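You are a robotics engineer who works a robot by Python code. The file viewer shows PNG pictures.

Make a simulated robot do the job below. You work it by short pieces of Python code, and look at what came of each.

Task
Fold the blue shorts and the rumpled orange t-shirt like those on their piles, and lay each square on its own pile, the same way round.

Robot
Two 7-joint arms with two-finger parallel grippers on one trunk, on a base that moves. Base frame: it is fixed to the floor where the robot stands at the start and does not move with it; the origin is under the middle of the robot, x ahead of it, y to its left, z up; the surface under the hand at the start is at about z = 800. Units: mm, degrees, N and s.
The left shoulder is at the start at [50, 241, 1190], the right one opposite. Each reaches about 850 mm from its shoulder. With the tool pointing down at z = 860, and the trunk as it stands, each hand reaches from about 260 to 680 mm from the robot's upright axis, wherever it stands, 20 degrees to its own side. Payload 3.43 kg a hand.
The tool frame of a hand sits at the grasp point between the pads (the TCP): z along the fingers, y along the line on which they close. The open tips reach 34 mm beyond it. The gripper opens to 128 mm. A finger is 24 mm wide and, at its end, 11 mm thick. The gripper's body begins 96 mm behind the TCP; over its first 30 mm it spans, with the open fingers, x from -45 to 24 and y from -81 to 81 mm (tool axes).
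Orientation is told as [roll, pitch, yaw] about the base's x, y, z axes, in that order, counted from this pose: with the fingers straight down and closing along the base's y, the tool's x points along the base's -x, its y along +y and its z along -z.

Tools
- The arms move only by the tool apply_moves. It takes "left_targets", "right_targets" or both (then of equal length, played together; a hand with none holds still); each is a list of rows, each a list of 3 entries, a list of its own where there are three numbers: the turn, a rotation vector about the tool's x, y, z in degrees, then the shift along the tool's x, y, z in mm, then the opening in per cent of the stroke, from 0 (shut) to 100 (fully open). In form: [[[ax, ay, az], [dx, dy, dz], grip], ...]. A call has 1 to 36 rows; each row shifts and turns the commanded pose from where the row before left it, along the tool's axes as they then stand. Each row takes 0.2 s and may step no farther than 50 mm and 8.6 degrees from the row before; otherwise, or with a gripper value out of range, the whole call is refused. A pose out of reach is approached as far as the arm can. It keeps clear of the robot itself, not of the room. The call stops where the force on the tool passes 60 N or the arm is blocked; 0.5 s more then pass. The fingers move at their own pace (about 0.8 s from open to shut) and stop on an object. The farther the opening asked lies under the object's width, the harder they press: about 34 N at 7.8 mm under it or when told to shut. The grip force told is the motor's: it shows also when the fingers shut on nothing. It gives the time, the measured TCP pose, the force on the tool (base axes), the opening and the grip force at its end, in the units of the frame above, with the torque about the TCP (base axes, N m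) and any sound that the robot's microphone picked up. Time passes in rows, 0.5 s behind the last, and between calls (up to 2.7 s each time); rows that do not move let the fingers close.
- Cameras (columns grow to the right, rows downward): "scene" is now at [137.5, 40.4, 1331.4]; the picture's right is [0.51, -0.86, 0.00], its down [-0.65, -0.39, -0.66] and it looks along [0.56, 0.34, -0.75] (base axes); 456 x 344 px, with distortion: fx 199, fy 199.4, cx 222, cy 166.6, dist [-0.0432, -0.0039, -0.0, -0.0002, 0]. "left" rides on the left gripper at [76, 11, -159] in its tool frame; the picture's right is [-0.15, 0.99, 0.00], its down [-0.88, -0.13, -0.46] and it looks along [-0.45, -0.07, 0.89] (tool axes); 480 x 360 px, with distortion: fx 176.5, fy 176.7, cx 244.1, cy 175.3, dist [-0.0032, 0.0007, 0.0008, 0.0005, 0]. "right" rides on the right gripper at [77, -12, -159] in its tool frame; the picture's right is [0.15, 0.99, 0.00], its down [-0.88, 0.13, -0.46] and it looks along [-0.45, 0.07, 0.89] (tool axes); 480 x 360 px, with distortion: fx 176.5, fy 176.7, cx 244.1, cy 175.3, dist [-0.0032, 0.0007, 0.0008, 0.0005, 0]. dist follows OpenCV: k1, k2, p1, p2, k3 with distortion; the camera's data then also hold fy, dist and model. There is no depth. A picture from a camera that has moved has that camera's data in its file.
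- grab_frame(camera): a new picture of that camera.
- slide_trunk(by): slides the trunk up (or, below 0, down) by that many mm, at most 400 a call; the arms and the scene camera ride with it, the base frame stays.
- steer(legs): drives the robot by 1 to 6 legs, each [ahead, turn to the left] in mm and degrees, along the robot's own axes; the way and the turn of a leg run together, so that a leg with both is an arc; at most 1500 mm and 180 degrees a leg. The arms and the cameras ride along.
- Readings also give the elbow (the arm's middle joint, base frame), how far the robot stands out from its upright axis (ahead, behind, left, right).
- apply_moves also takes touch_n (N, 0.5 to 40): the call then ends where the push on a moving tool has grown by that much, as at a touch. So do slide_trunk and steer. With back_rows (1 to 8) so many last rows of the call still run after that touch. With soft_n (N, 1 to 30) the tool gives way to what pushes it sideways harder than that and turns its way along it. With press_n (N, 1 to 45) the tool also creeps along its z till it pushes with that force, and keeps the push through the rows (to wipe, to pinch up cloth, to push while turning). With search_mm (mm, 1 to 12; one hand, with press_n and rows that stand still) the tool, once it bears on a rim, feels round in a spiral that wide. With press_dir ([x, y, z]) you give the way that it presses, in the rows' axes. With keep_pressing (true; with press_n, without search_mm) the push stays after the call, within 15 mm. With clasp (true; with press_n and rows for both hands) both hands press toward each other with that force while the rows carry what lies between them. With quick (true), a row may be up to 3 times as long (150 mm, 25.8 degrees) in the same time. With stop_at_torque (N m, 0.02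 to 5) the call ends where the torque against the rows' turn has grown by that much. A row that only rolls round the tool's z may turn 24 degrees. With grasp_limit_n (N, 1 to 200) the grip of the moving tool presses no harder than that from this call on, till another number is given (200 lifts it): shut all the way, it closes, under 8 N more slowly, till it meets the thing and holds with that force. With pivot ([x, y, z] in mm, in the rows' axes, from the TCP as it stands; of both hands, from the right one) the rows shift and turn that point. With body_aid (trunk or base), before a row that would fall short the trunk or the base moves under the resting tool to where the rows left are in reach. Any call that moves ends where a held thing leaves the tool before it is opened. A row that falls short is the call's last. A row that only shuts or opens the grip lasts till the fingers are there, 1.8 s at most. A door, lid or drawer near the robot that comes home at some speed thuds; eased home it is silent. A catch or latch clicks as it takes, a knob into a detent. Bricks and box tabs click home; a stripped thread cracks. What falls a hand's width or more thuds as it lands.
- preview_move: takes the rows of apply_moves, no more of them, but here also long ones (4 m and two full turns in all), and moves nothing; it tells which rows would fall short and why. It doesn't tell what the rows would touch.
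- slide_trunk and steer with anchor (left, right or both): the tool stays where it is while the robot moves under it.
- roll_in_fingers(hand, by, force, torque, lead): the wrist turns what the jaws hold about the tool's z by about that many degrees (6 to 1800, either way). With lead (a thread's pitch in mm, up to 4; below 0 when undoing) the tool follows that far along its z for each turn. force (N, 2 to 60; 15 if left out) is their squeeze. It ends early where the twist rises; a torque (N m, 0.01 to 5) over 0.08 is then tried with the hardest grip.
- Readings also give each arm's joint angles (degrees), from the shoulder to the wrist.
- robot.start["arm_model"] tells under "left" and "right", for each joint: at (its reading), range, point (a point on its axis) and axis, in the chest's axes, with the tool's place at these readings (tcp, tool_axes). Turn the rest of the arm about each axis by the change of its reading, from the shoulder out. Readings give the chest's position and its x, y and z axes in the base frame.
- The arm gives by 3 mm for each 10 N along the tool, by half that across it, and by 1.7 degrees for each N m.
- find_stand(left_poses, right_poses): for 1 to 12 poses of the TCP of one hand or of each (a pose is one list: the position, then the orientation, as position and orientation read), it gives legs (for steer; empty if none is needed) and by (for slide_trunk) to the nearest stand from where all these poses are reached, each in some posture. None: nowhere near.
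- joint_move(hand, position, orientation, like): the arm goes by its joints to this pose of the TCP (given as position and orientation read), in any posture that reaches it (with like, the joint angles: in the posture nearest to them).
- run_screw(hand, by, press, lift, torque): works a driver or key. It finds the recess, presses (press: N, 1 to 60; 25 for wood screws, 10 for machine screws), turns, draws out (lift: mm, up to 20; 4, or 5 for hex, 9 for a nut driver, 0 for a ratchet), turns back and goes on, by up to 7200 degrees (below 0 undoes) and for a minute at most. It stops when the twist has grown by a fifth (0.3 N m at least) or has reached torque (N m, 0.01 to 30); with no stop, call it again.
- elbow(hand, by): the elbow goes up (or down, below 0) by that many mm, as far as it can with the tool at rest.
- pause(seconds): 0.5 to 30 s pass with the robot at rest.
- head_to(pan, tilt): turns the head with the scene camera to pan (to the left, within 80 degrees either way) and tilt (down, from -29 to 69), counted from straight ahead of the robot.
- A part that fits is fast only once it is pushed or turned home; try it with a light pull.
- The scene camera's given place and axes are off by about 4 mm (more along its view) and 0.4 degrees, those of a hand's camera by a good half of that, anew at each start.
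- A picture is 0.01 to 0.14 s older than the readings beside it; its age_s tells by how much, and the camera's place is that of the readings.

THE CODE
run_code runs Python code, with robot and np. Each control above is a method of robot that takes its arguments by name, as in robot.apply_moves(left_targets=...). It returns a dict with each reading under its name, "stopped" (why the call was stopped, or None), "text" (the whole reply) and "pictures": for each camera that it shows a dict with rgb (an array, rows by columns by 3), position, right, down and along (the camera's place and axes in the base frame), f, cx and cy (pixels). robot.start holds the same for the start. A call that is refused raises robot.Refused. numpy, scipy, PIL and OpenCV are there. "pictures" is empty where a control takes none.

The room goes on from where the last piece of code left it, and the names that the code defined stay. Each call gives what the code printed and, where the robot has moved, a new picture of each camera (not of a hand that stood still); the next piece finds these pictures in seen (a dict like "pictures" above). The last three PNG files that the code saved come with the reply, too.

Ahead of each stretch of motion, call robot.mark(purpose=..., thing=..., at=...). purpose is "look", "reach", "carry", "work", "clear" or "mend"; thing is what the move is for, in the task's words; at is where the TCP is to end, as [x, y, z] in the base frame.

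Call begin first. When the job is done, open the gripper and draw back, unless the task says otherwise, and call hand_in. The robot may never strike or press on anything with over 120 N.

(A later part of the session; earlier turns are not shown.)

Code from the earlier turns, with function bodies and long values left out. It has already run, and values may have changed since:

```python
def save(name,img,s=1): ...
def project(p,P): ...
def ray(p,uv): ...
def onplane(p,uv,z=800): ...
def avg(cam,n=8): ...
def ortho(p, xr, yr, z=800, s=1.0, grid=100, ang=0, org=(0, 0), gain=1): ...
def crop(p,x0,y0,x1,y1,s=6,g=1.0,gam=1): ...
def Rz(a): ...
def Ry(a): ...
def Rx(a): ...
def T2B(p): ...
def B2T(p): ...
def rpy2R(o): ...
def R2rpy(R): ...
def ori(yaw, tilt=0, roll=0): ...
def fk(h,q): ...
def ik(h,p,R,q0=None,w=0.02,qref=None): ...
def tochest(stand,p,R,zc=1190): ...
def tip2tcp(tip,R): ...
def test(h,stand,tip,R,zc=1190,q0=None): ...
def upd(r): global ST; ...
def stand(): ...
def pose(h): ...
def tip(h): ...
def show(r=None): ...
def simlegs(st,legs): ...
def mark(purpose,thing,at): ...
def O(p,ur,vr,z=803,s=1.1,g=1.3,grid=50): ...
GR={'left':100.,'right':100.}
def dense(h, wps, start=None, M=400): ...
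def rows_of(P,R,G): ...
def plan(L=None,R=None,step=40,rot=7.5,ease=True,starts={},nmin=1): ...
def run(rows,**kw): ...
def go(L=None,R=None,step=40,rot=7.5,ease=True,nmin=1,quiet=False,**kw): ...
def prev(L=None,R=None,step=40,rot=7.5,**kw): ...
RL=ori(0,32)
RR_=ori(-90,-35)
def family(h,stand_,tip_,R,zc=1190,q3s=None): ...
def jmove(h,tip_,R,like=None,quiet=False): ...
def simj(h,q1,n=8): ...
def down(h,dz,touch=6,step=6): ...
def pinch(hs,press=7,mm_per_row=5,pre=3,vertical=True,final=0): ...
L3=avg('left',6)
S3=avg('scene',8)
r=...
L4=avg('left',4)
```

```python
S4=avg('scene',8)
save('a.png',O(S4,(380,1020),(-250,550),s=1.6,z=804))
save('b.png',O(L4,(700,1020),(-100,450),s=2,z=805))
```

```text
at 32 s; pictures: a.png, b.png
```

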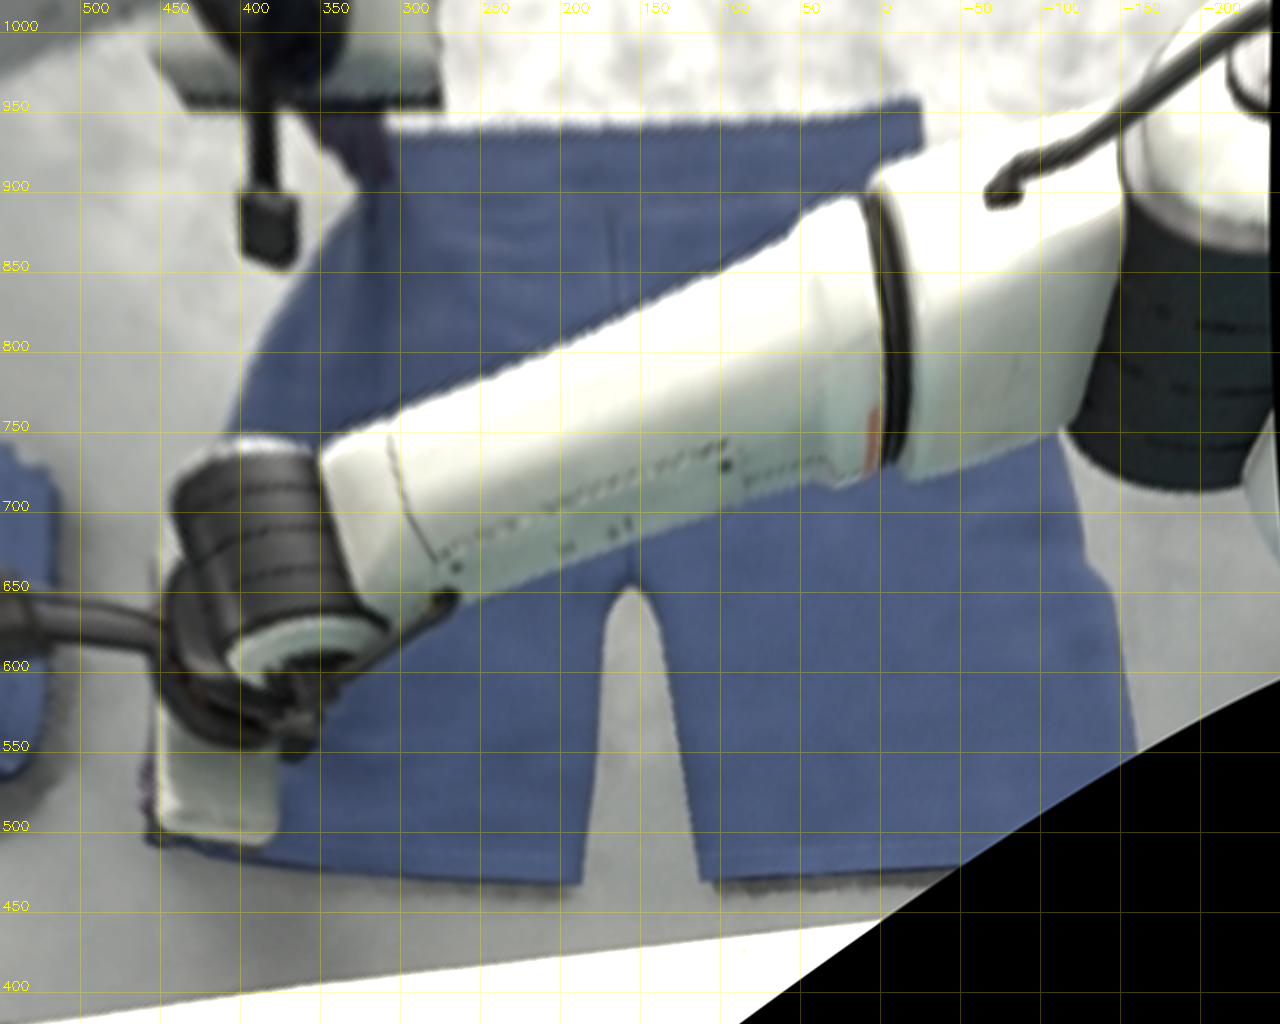

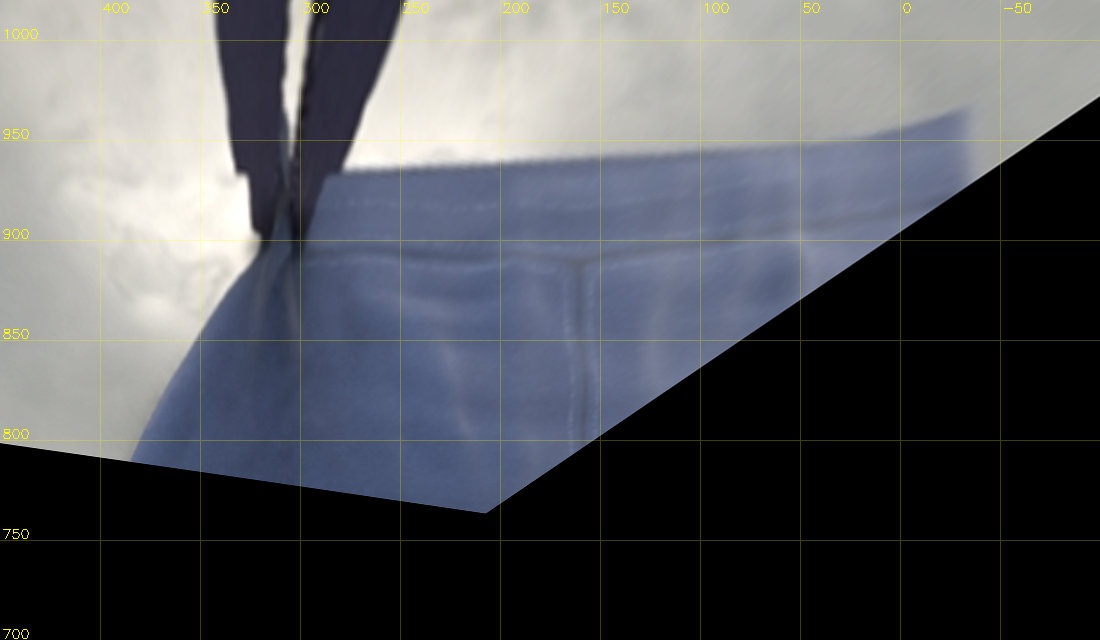

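```python
def arc(p0,p1,hgt,th,e=1.5):
    p0=np.array(p0,float);p1=np.array(p1,float); c=np.cos(np.radians(th)); s=np.sin(np.radians(th))
    k=(abs(c)**e+abs(s)**e)**(-1/e); f=(1-k*c)/2
    return p0+(p1-p0)*f+np.array([0,0,hgt*k*s])
FL0=tip('left');FR0=tip('right');FL1=np.array([927,18,822.]);FR1=np.array([545,-138,822.])
ths=[15,35,55,75,90]
LW=[(arc(FL0,FL1,125,t),RL,0,t) for t in ths]
RW=[(arc(FR0,FR1,245,t),ori(-90,-35-15*t/90),0,t) for t in ths]
r=prev(LW,RW,step=30)
if 'every row' in r['text']:
    mark('work','blue shorts',tip2tcp(FL1,RL))
    r=go(LW,RW,step=30)
```

```text
15 rows: every row is in reach
t 35.2 stand [202.5 117.7   6.7] chest z 1188.7 out [730.0, 280.0, 300.0, 560.0]
left tip [921.6 164.2 936.5] z [ 0.53  0.   -0.85] y [0. 1. 0.] F [-1.1, -2.6, -1.0] w 6.5 gf 7.4 q [  92.   -9. -104.   37.  -99.   59. -134.] el [ 533.  333. 1196.]
right tip [ 534.6  150.9 1060.4] z [-0.    0.76 -0.65] y [ 1. -0. -0.] F [1.1, -0.2, -2.5] w 3.4 gf 34.1 q [ 92.  60. -81. 136. -75.  47.  -8.] el [ 483. -349. 1197.]
  > left joints allow a turn about the tool's z of: [30.0, -310.0]
  > right joints allow a turn about the tool's z of: [240.0, -160.0]
at 36 s; pictures: scene, right, left
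```

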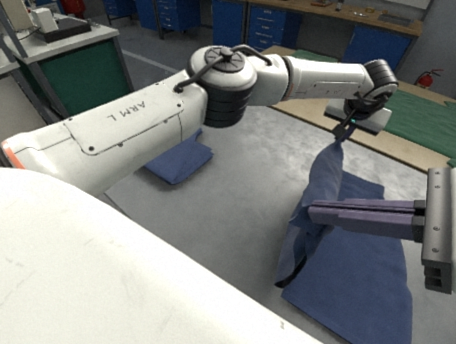

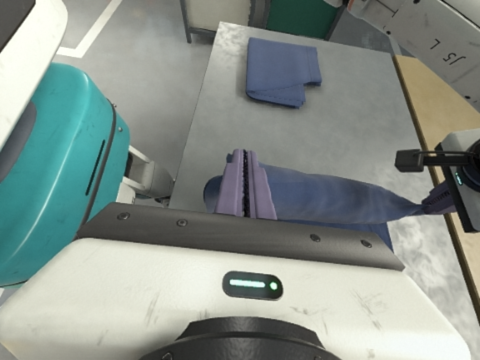

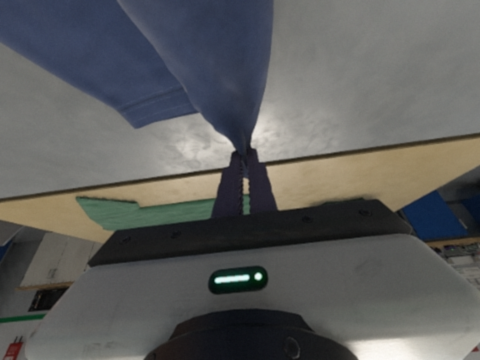

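```python
r=upd(robot.steer(legs=[[0,-20]],anchor='both')); show(r)
S5=avg('scene',6)
save('a.png',O(S5,(380,1020),(-350,450),s=1.5,z=804))
```

```text
t 40.5 stand [201.5 115.  -12.9] chest z 1188.7 out [700.0, 280.0, 440.0, 450.0]
left tip [922.1 169.6 936.5] z [ 0.53  0.01 -0.85] y [-0.  1.  0.] F [-1.6, -1.0, -0.7] w 6.5 gf 7.3 q [ 100.   28. -110.   75. -108.   63. -112.] el [ 607.  405. 1229.]
right tip [ 534.6  153.1 1059.8] z [-0.01  0.77 -0.64] y [ 1.    0.   -0.01] F [0.0, -1.8, -2.3] w 3.4 gf 34.1 q [ 89.  32. -80. 118. -70.  51. -22.] el [ 430. -332. 1186.]
at 41 s; pictures: scene, left, a.png
```

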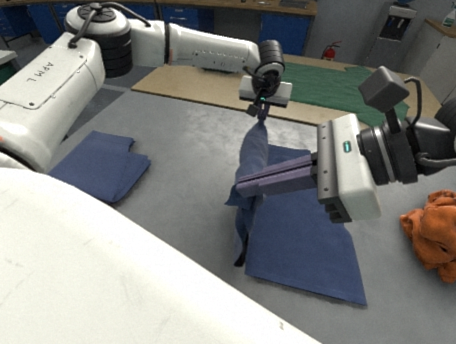

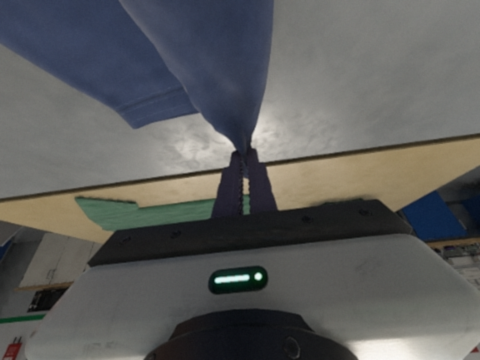

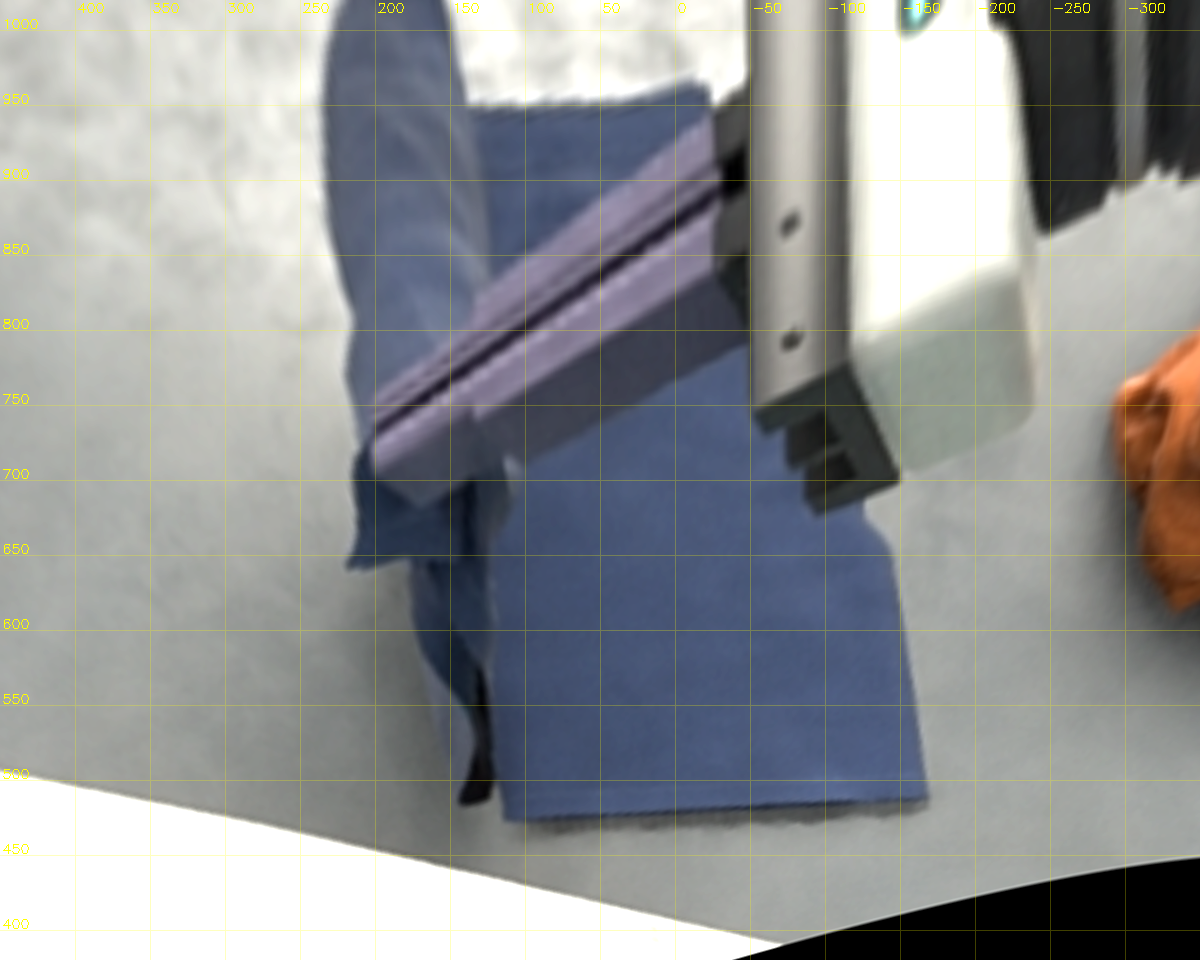

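```python
FL1=np.array([928,20,822.]);FR1=np.array([545,-140,822.])
ths=[105,125,145,165,174]
LW=[(arc(FL0,FL1,125,t),ori(-8*(t-90)/90,32),0,t-90) for t in ths]
RW=[(arc(FR0,FR1,245,t),ori(-90,-50-6*(t-90)/90),0,t-90) for t in ths]
r=prev(LW,RW,step=30)
if 'every row' in r['text']:
    r=go(LW,RW,step=30)
    S6=avg('scene',6)
    save('a.png',O(S6,(380,1020),(-350,450),s=1.5,z=808))
```

```text
14 rows: every row is in reach
t 44.3 stand [201.5 115.1 -12.9] chest z 1189.2 out [740.0, 280.0, 300.0, 570.0]
left tip [926.8  22.  834.3] z [ 0.52 -0.07 -0.85] y [ 0.13  0.99 -0.  ] F [-4.0, -3.0, 1.8] w 6.5 gf 7.8 q [  84.    1. -109.   43. -108.   53. -120.] el [ 602.  263. 1151.]
right tip [ 545.5 -133.5  846.5] z [ 0.    0.83 -0.56] y [1. 0. 0.] F [1.3, 2.8, -0.9] w 3.4 gf 34.3 q [ 53.  62. -75.  90. -48.  67. -97.] el [ 268. -415. 1097.]
  > left joints allow a turn about the tool's z of: [50.0, -300.0]
  > right joints allow a turn about the tool's z of: [290.0, -80.0]
at 44 s; pictures: scene, right, left, a.png
```

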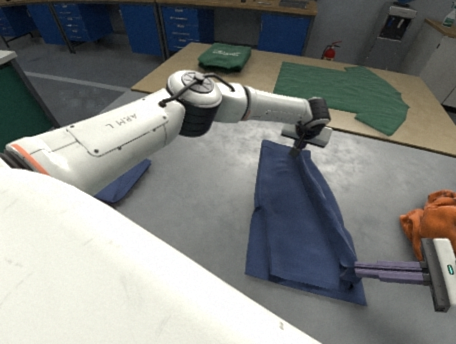

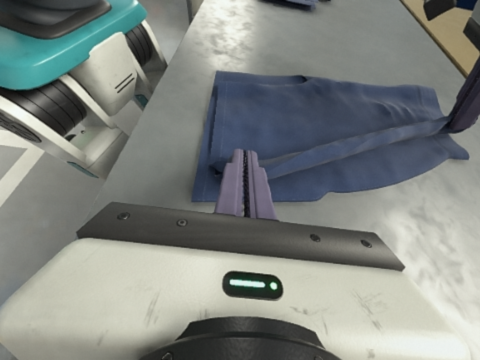

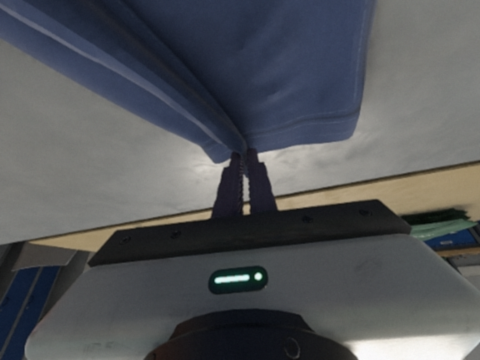

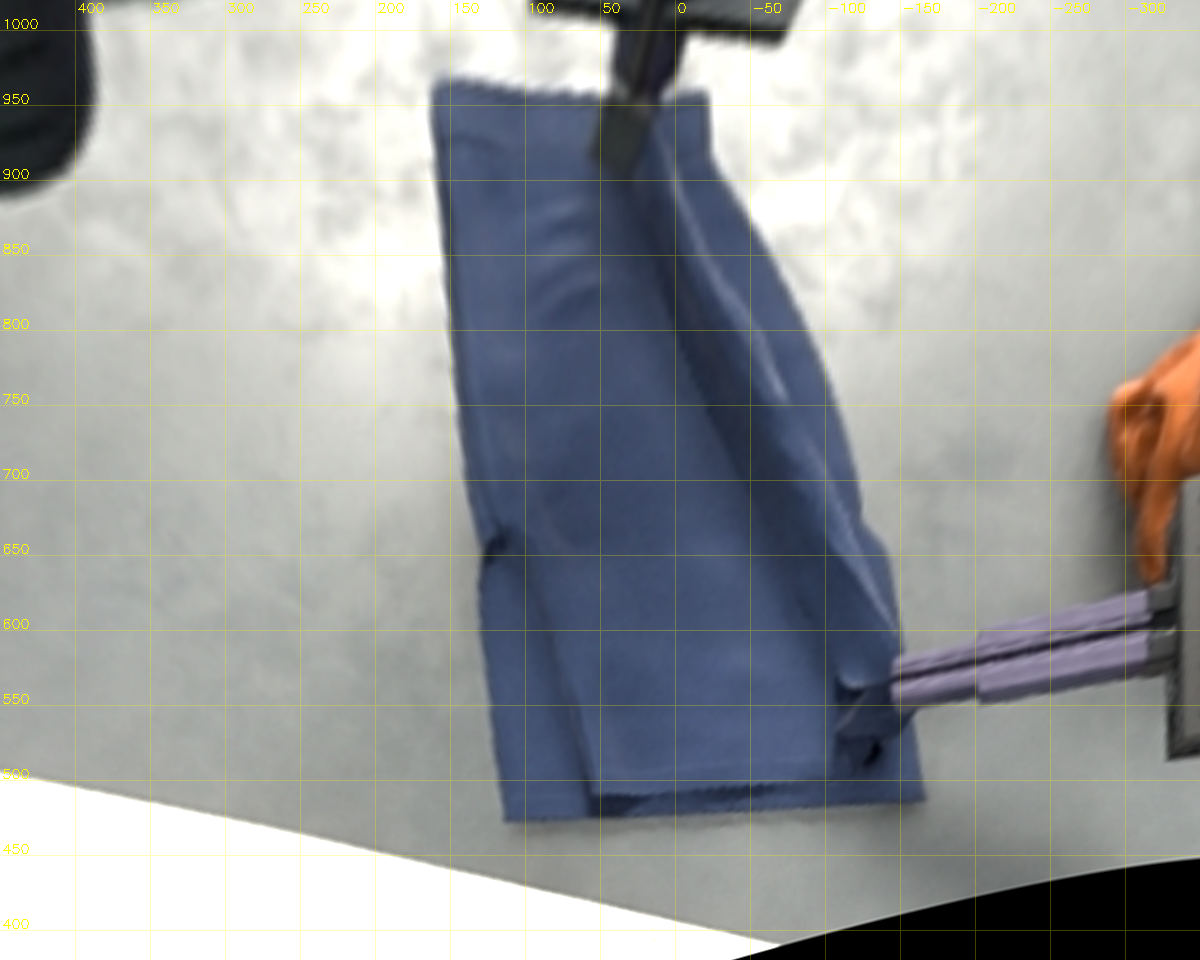

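```python
R6=avg('right',12);L6=avg('left',8);S6=avg('scene',12)
save('a.png',crop(R6,170,50,480,220,4.5,1.9))
save('b.png',crop(S6,230,125,400,315,6,2.0))
save('c.png',crop(L6,60,0,400,200,4,2.2))
```

```text
at 44 s; pictures: a.png, b.png, c.png
```

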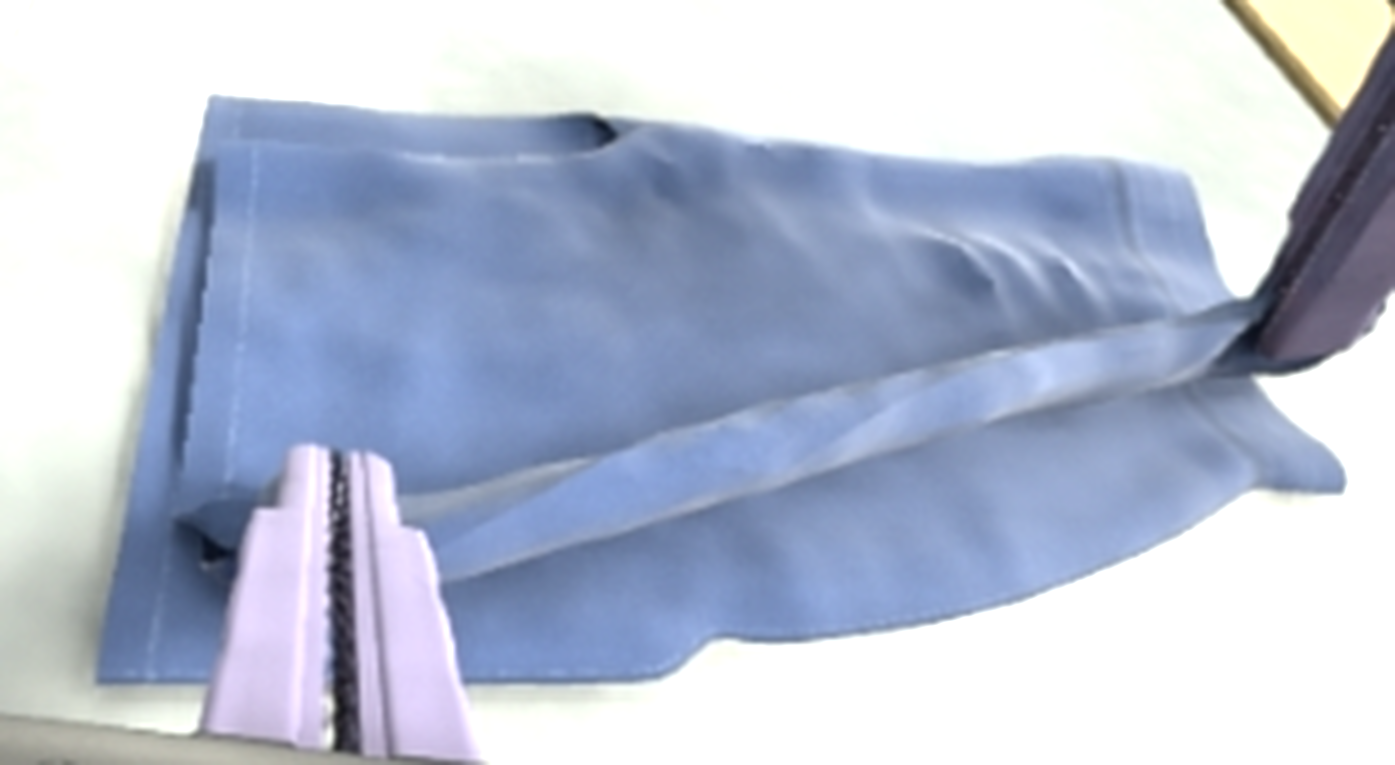

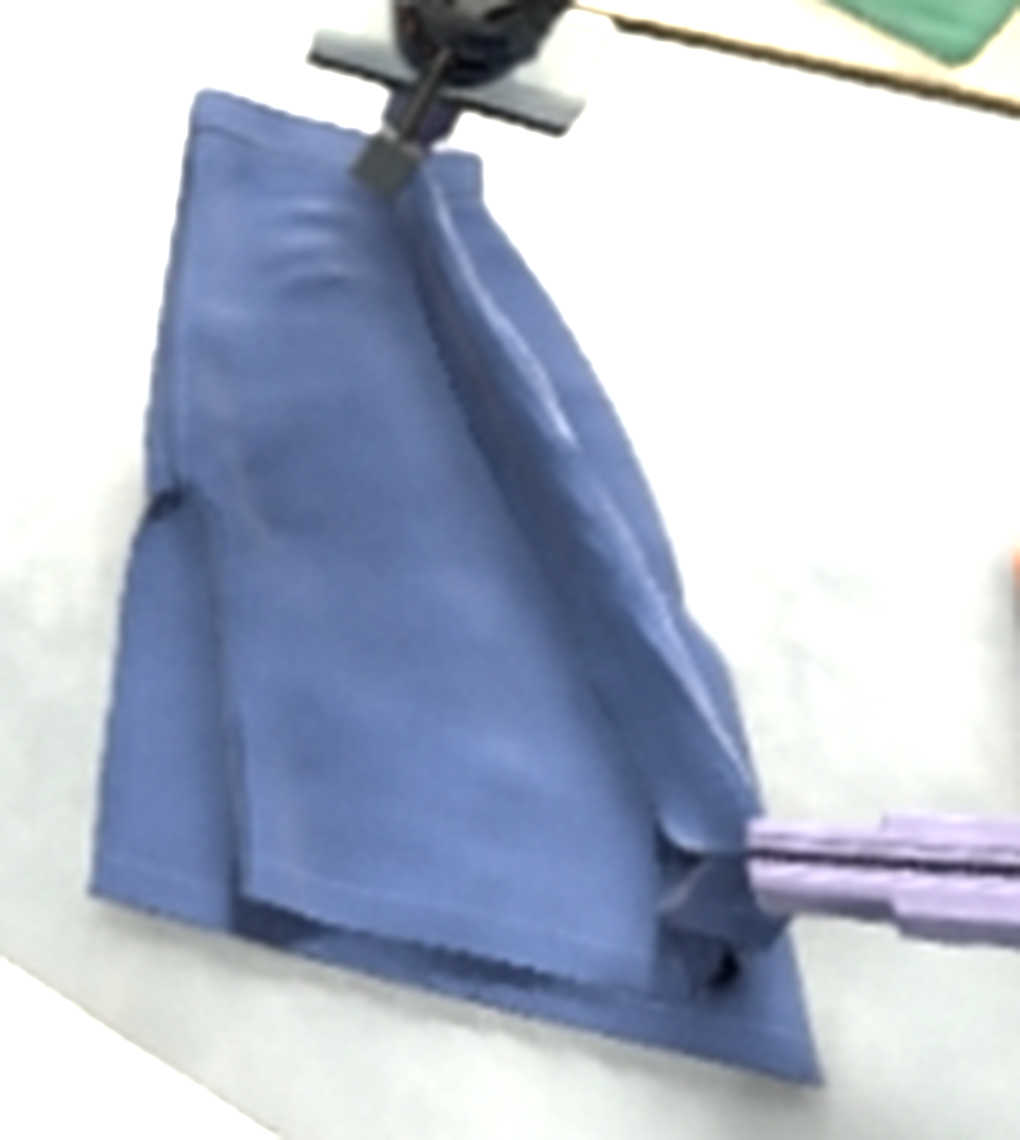

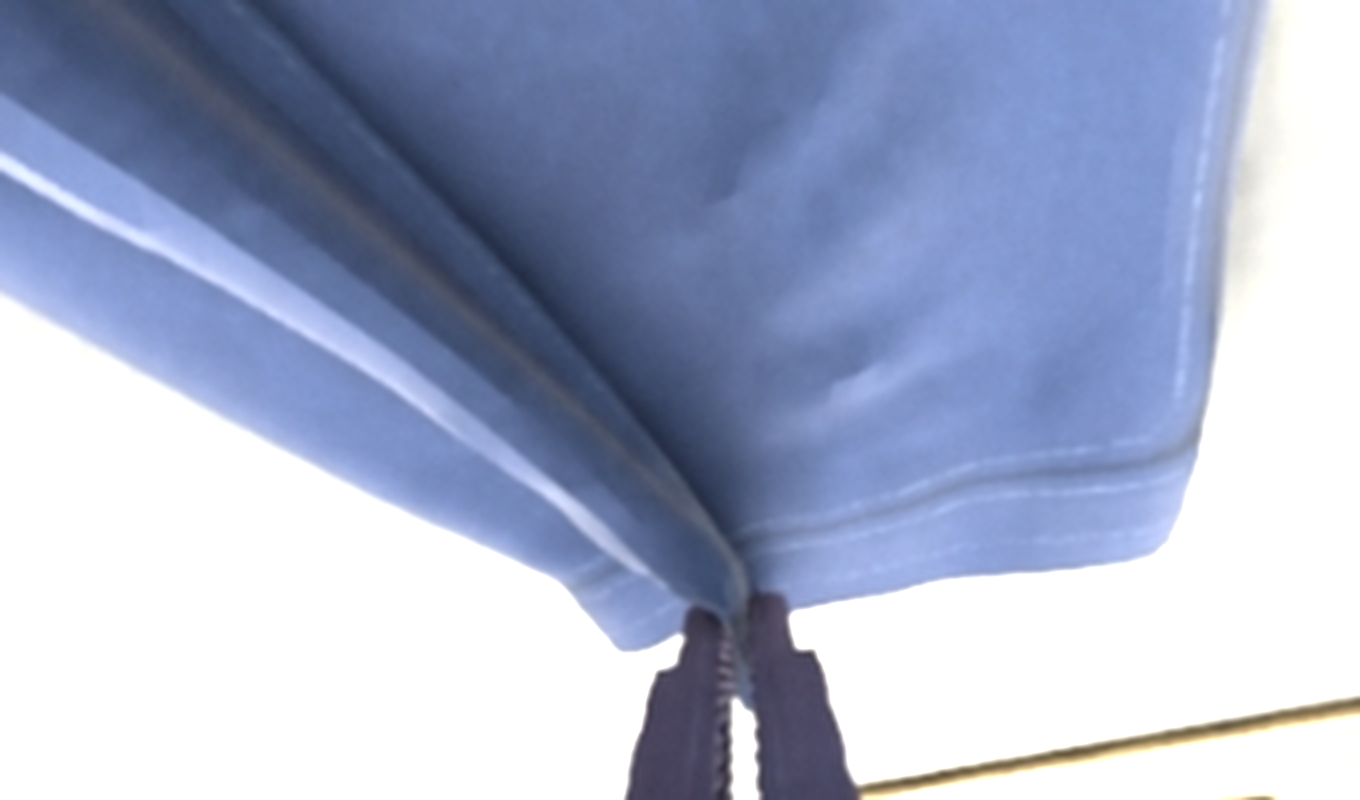

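```python
LW=[((925,60,885),ori(-5,32),0,1),((923,135,922),ori(0,32),0,2)]
RW=[((540,-30,975),ori(-90,-62),0,1),((533,128,1066),ori(-90,-68),0,2)]
r=prev(LW,RW,step=35)
if 'every row' in r['text']:
    mark('mend','blue shorts',tip2tcp((543,-85,890),ori(-90,-76)))
    r=go(LW,RW,step=35)
    S7=avg('scene',6)
    save('a.png',crop(S7,200,100,400,315,5,1.8))
    save('b.png',O(S7,(380,1020),(-350,450),s=1.5,z=808))
```

```text
11 rows: every row is in reach
t 46.9 stand [201.5 115.  -12.9] chest z 1188.6 out [710.0, 280.0, 420.0, 510.0]
left tip [922.7 136.3 922.8] z [ 0.54 -0.   -0.84] y [ 0.  1. -0.] F [-0.7, -2.0, 0.8] w 6.5 gf 7.1 q [  97.   23. -110.   72. -110.   62. -109.] el [ 612.  379. 1219.]
right tip [ 532.9  127.9 1065.8] z [-0.    0.93 -0.38] y [ 1.  0. -0.] F [-0.1, -1.9, -2.5] w 3.4 gf 34.0 q [ 75.  44. -77. 120. -56.  41. -46.] el [ 375. -374. 1132.]
  > left joints allow a turn about the tool's z of: [60.0, -310.0]
  > right joints allow a turn about the tool's z of: [310.0, -140.0]
at 51 s; pictures: scene, right, left, a.png, b.png
```

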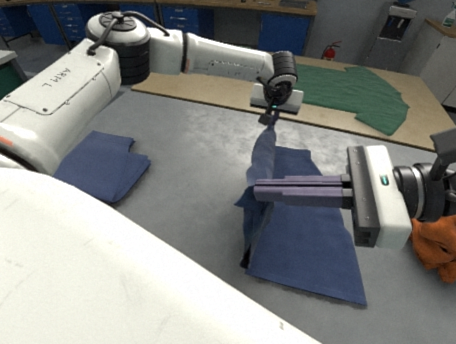

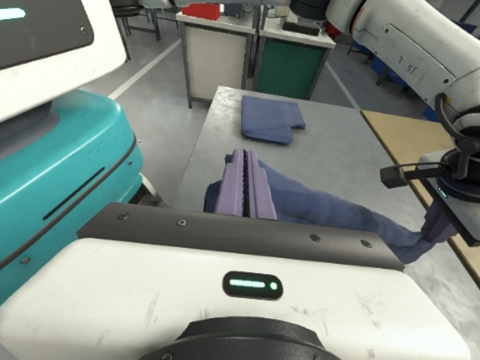

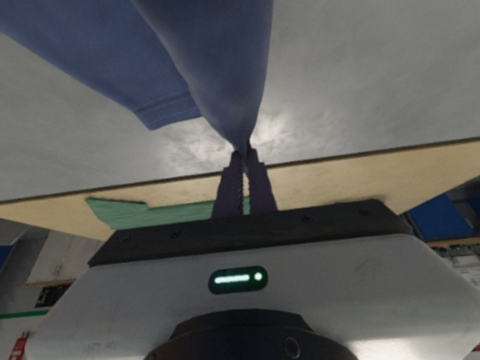

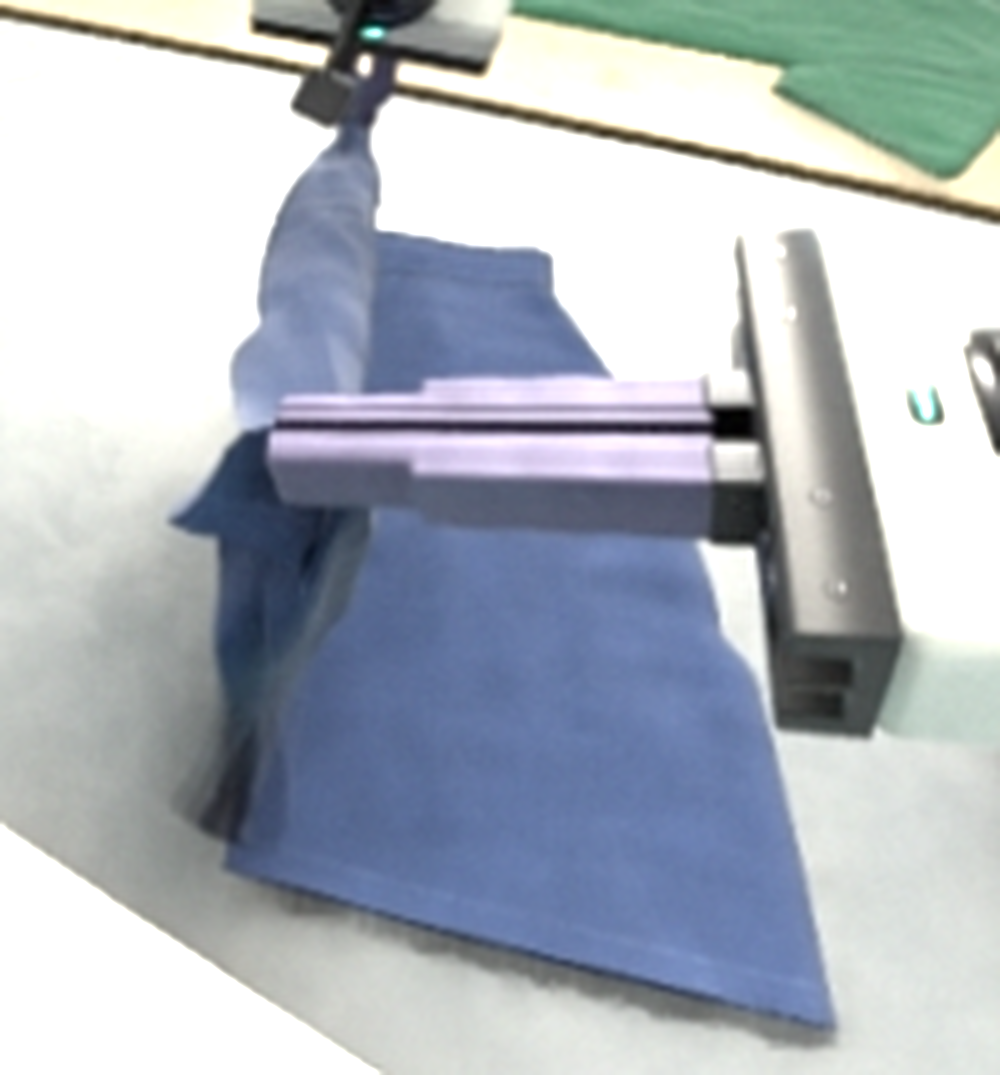

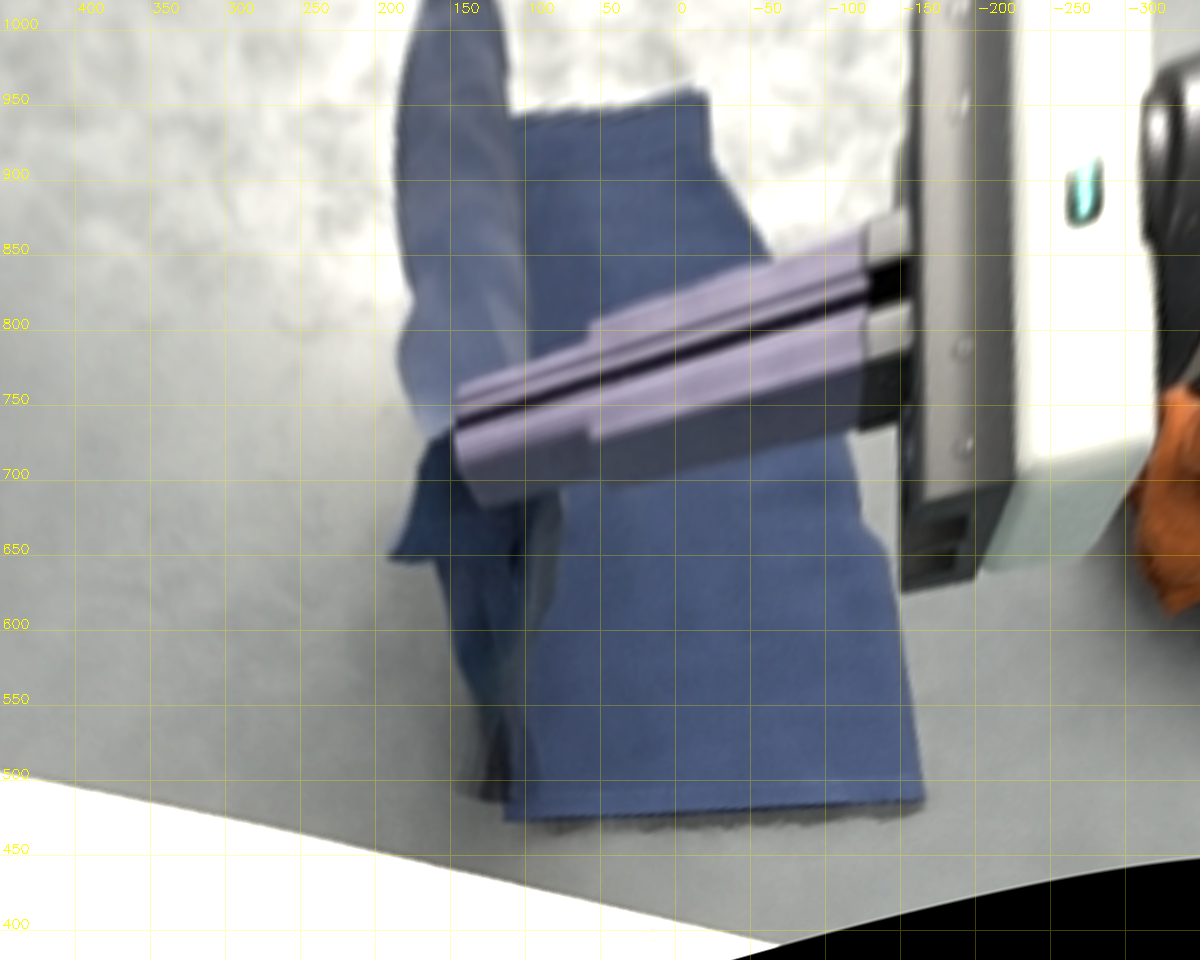

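```python
LW=[((923,125,916),ori(0,32),0,1),((924,85,895),ori(-3,32),0,2),((926,50,872),ori(-6,32),0,3),((927,26,848),ori(-8,32),0,4)]
RW=[((534,112,1034),ori(-90,-70),0,1),((537,45,995),ori(-90,-73),0,2),((540,-20,945),ori(-90,-76),0,3),((543,-68,895),ori(-90,-78),0,4)]
r=prev(LW,RW,step=25)
if 'every row' in r['text']:
    r=go(LW,RW,step=25)
    S7=avg('scene',6)
    save('a.png',crop(S7,220,110,400,315,5,1.8))
    save('b.png',O(S7,(380,1020),(-350,450),s=1.5,z=808))
```

```text
12 rows: every row is in reach
t 54.6 stand [201.4 115.1 -12.9] chest z 1189.0 out [740.0, 280.0, 310.0, 560.0]
left tip [928.1  26.2 846.9] z [ 0.52 -0.07 -0.85] y [ 0.13  0.99 -0.  ] F [-2.5, 0.2, 2.1] w 6.5 gf 7.7 q [  86.    3. -109.   46. -108.   54. -120.] el [ 605.  270. 1159.]
right tip [542.1 -67.9 894.9] z [ 0.    0.98 -0.2 ] y [ 1. -0.  0.] F [-0.4, -0.4, 0.0] w 3.4 gf 34.0 q [  41.   56.  -65.   88.  -32.   70. -106.] el [ 267. -397. 1053.]
  > left joints allow a turn about the tool's z of: [50.0, -300.0]
  > right joints allow a turn about the tool's z of: [310.0, -80.0]
at 55 s; pictures: scene, right, left, a.png, b.png
```

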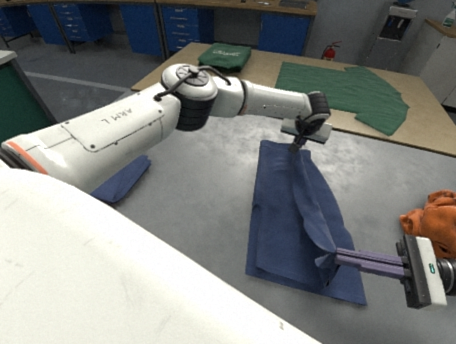

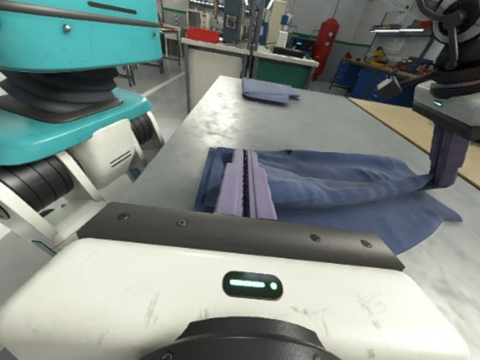

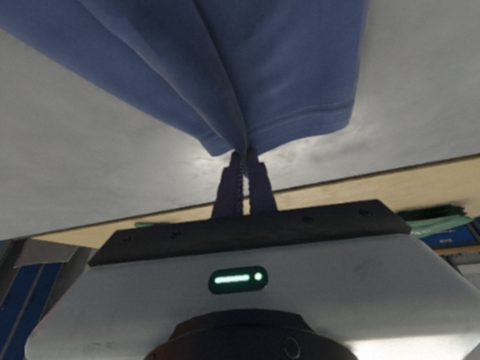

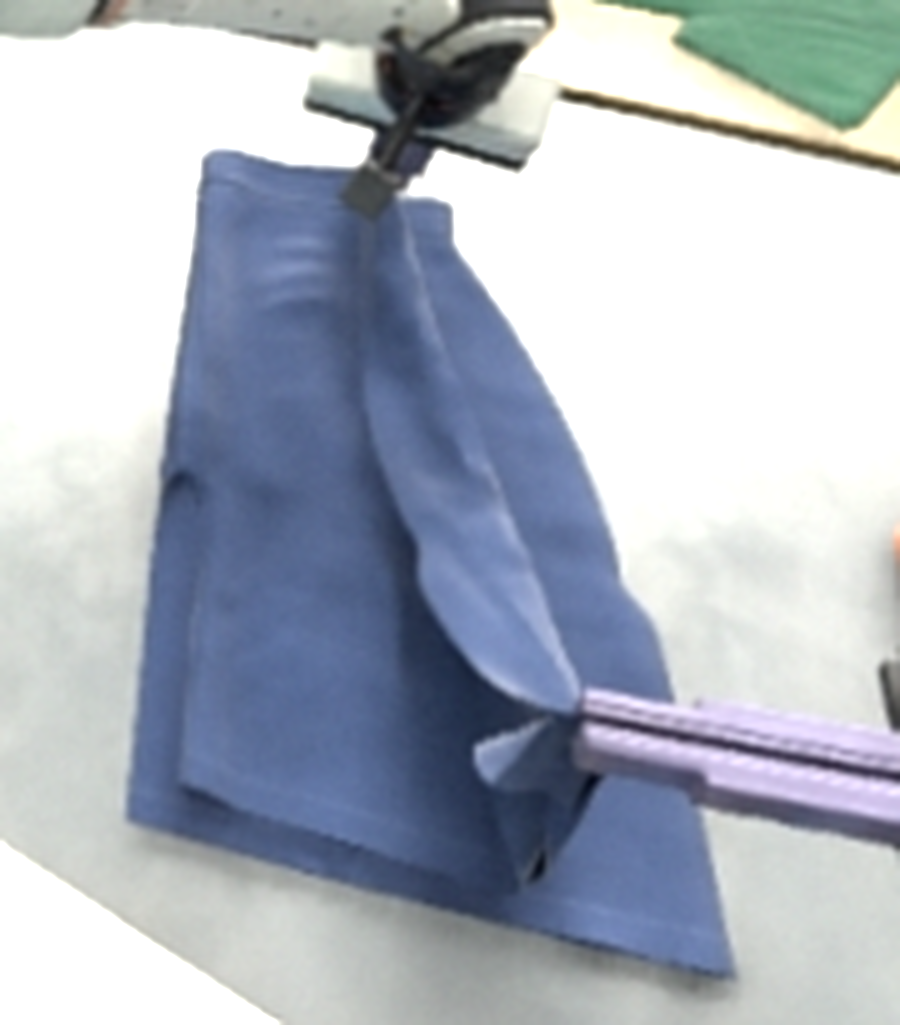

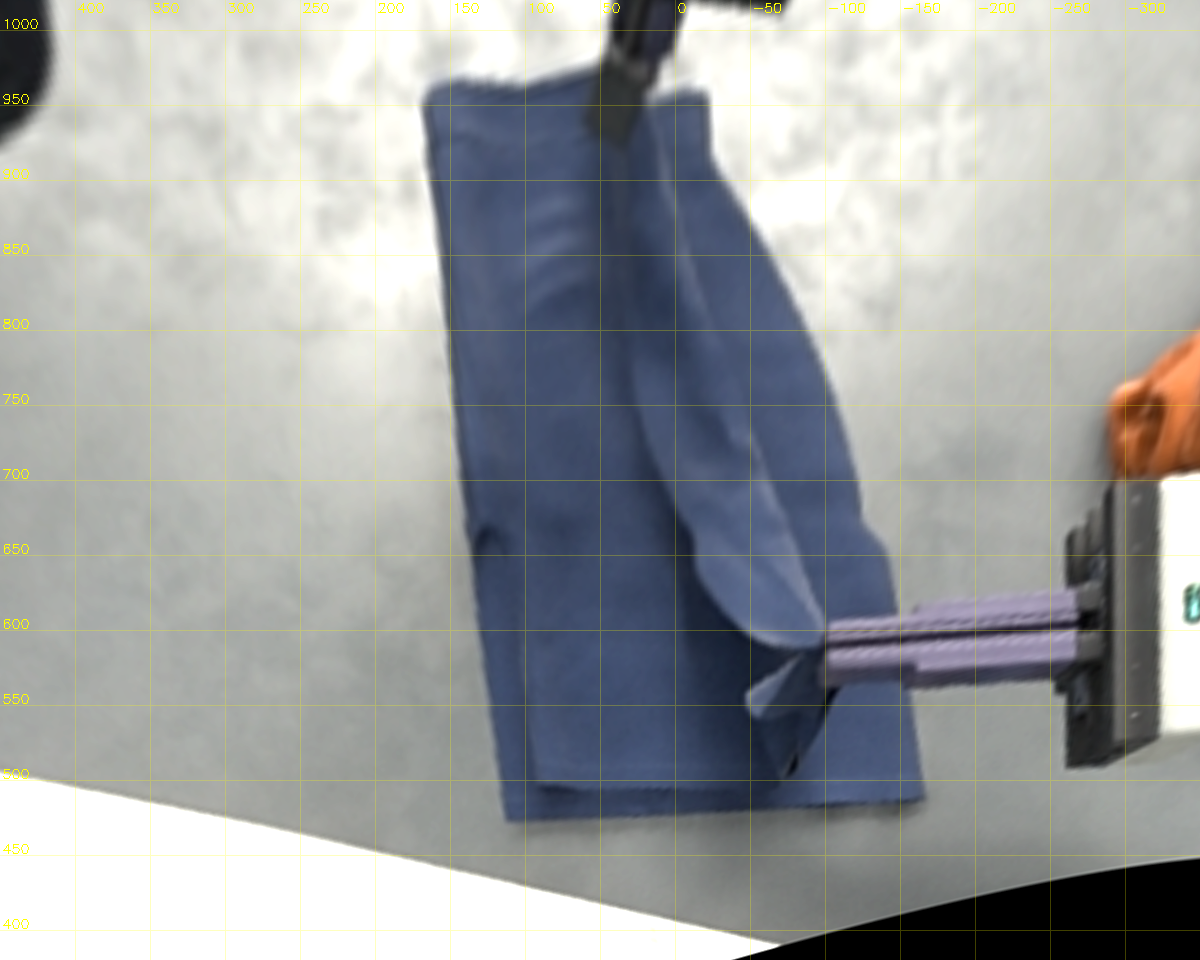

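```python
mark('clear','blue shorts',tip2tcp((535,-170,900),ori(-90,-70)))
go(L=[((928,22,840),ori(-8,32),0)],R=[((532,-74,882),ori(-90,-78),0)],quiet=True)
LW=[((928,22,840),ori(-8,32),50,1),((928,20,840),ori(-8,32),60,2),((922,-15,840),ori(-10,33),60,3.5),((905,-35,880),ori(-10,33),60,5)]
RW=[((532,-74,882),ori(-90,-78),40,1),((532,-78,882),ori(-90,-78),50,2),((532,-130,885),ori(-90,-76),50,3.5),((530,-180,905),ori(-90,-70),50,5)]
def timed(L=None,R=None,n=10):
    return {h+'_targets':rows_of(*dense(h,w)(np.linspace(0,1,n+1))) for h,w in(('left',L),('right',R)) if w}
rows=timed(LW,RW,10)
print(robot.preview_move(**rows)['text'])
r=run(rows);show(r)
S7=avg('scene',6)
save('a.png',crop(S7,220,110,400,315,5,1.8))
save('b.png',O(S7,(380,1020),(-350,450),s=1.5,z=808))
```

```text
every row is in reach
t 58.6 stand [201.4 115.  -12.9] chest z 1187.8 out [730.0, 280.0, 300.0, 580.0]
left tip [905.6 -33.9 880.9] z [ 0.54 -0.09 -0.84] y [0.17 0.98 0.  ] F [-2.7, 0.1, 2.2] w 60.4 gf 0.1 q [  88.   -4. -108.   44. -108.   58. -118.] el [ 595.  234. 1172.]
right tip [ 529.3 -181.   904.2] z [ 0.    0.94 -0.34] y [ 1.   -0.01  0.  ] F [-1.2, -0.5, -0.3] w 50.2 gf 0.1 q [  46.   65.  -65.   80.  -33.   83. -107.] el [ 245. -419. 1093.]
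  > left joints allow a turn about the tool's z of: [50.0, -300.0]
  > right joints allow a turn about the tool's z of: [290.0, -70.0]
at 59 s; pictures: scene, right, left, a.png, b.png
```

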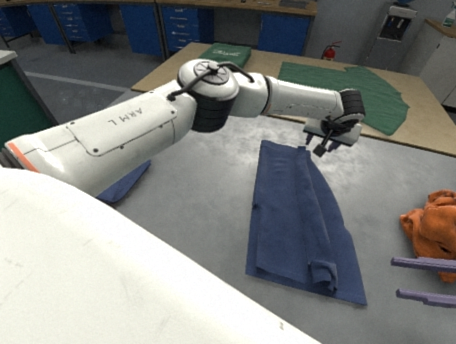

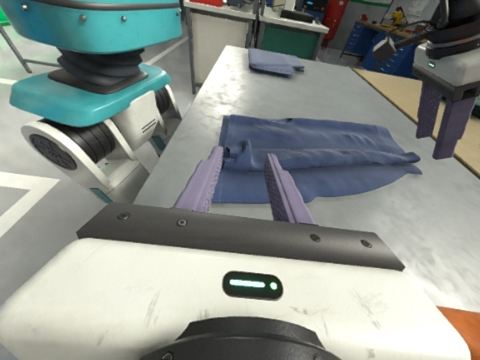

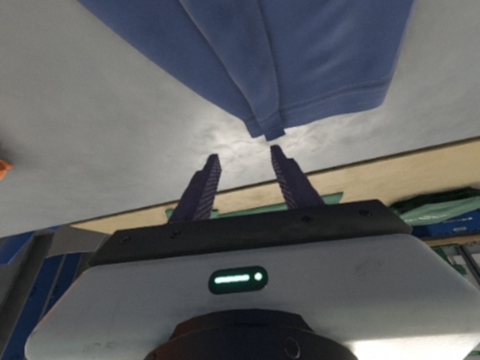

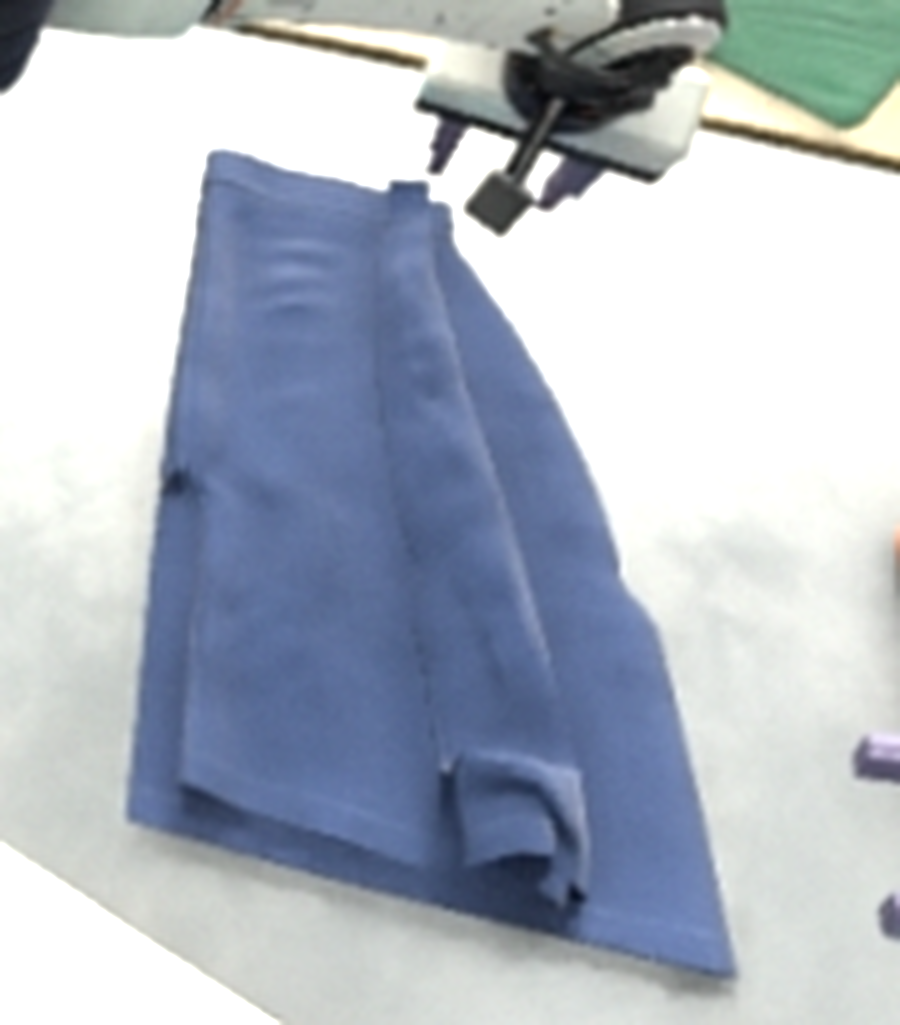

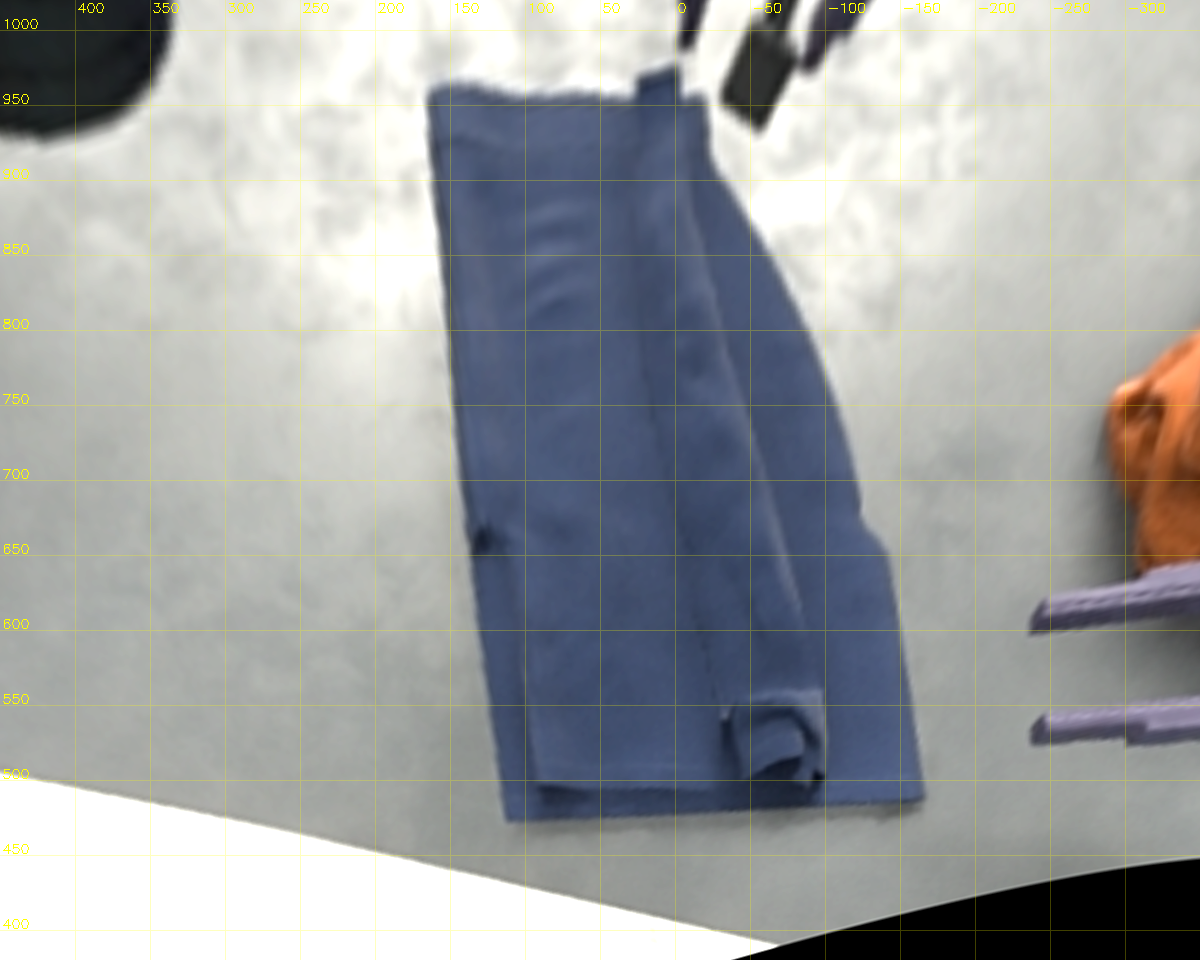

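```python
LW=[((840,130,930),ori(35,20),80,.5),((715,335,935),ori(90,-5),90,1)]
RW=[((590,-110,915),ori(-90,-35),100,.5),((655,45,850),ori(-80,0),110,1)]
r=prev(LW,RW)
if 'every row' in r['text']:
    mark('mend','blue shorts',(640,-160,846))
    r=go(LW,RW)
    r=upd(robot.head_to(pan=0,tilt=55))
    S8=avg('scene',6);R8=avg('right',6)
    save('a.png',O(S8,(380,1120),(-1050,450),s=.9,z=808))
    save('b.png',O(R8,(450,950),(-200,250),s=2,z=812,g=1.7))
```

```text
16 rows: every row is in reach
t 62.2 stand [201.5 115.  -12.9] chest z 1188.5 out [530.0, 280.0, 580.0, 310.0]
left tip [715.1 334.6 934. ] z [-0.   -0.09 -1.  ] y [-1.  0.  0.] F [0.6, -1.1, 0.3] w 88.4 gf 0.1 q [100.  65. -99. 103. -83.  84. -40.] el [ 508.  577. 1210.]
right tip [653.8  45.7 850.1] z [-0. -0. -1.] y [ 0.98  0.18 -0.  ] F [0.1, -0.3, -1.0] w 107.8 gf 0.0 q [ 81.   6. -91.  80. -98.  87. -39.] el [ 494. -206. 1142.]
  > left joints allow a turn about the tool's z of: [130.0, -210.0]
  > right joints allow a turn about the tool's z of: [210.0, -130.0]
at 64 s; pictures: scene, right, left, a.png, b.png
```

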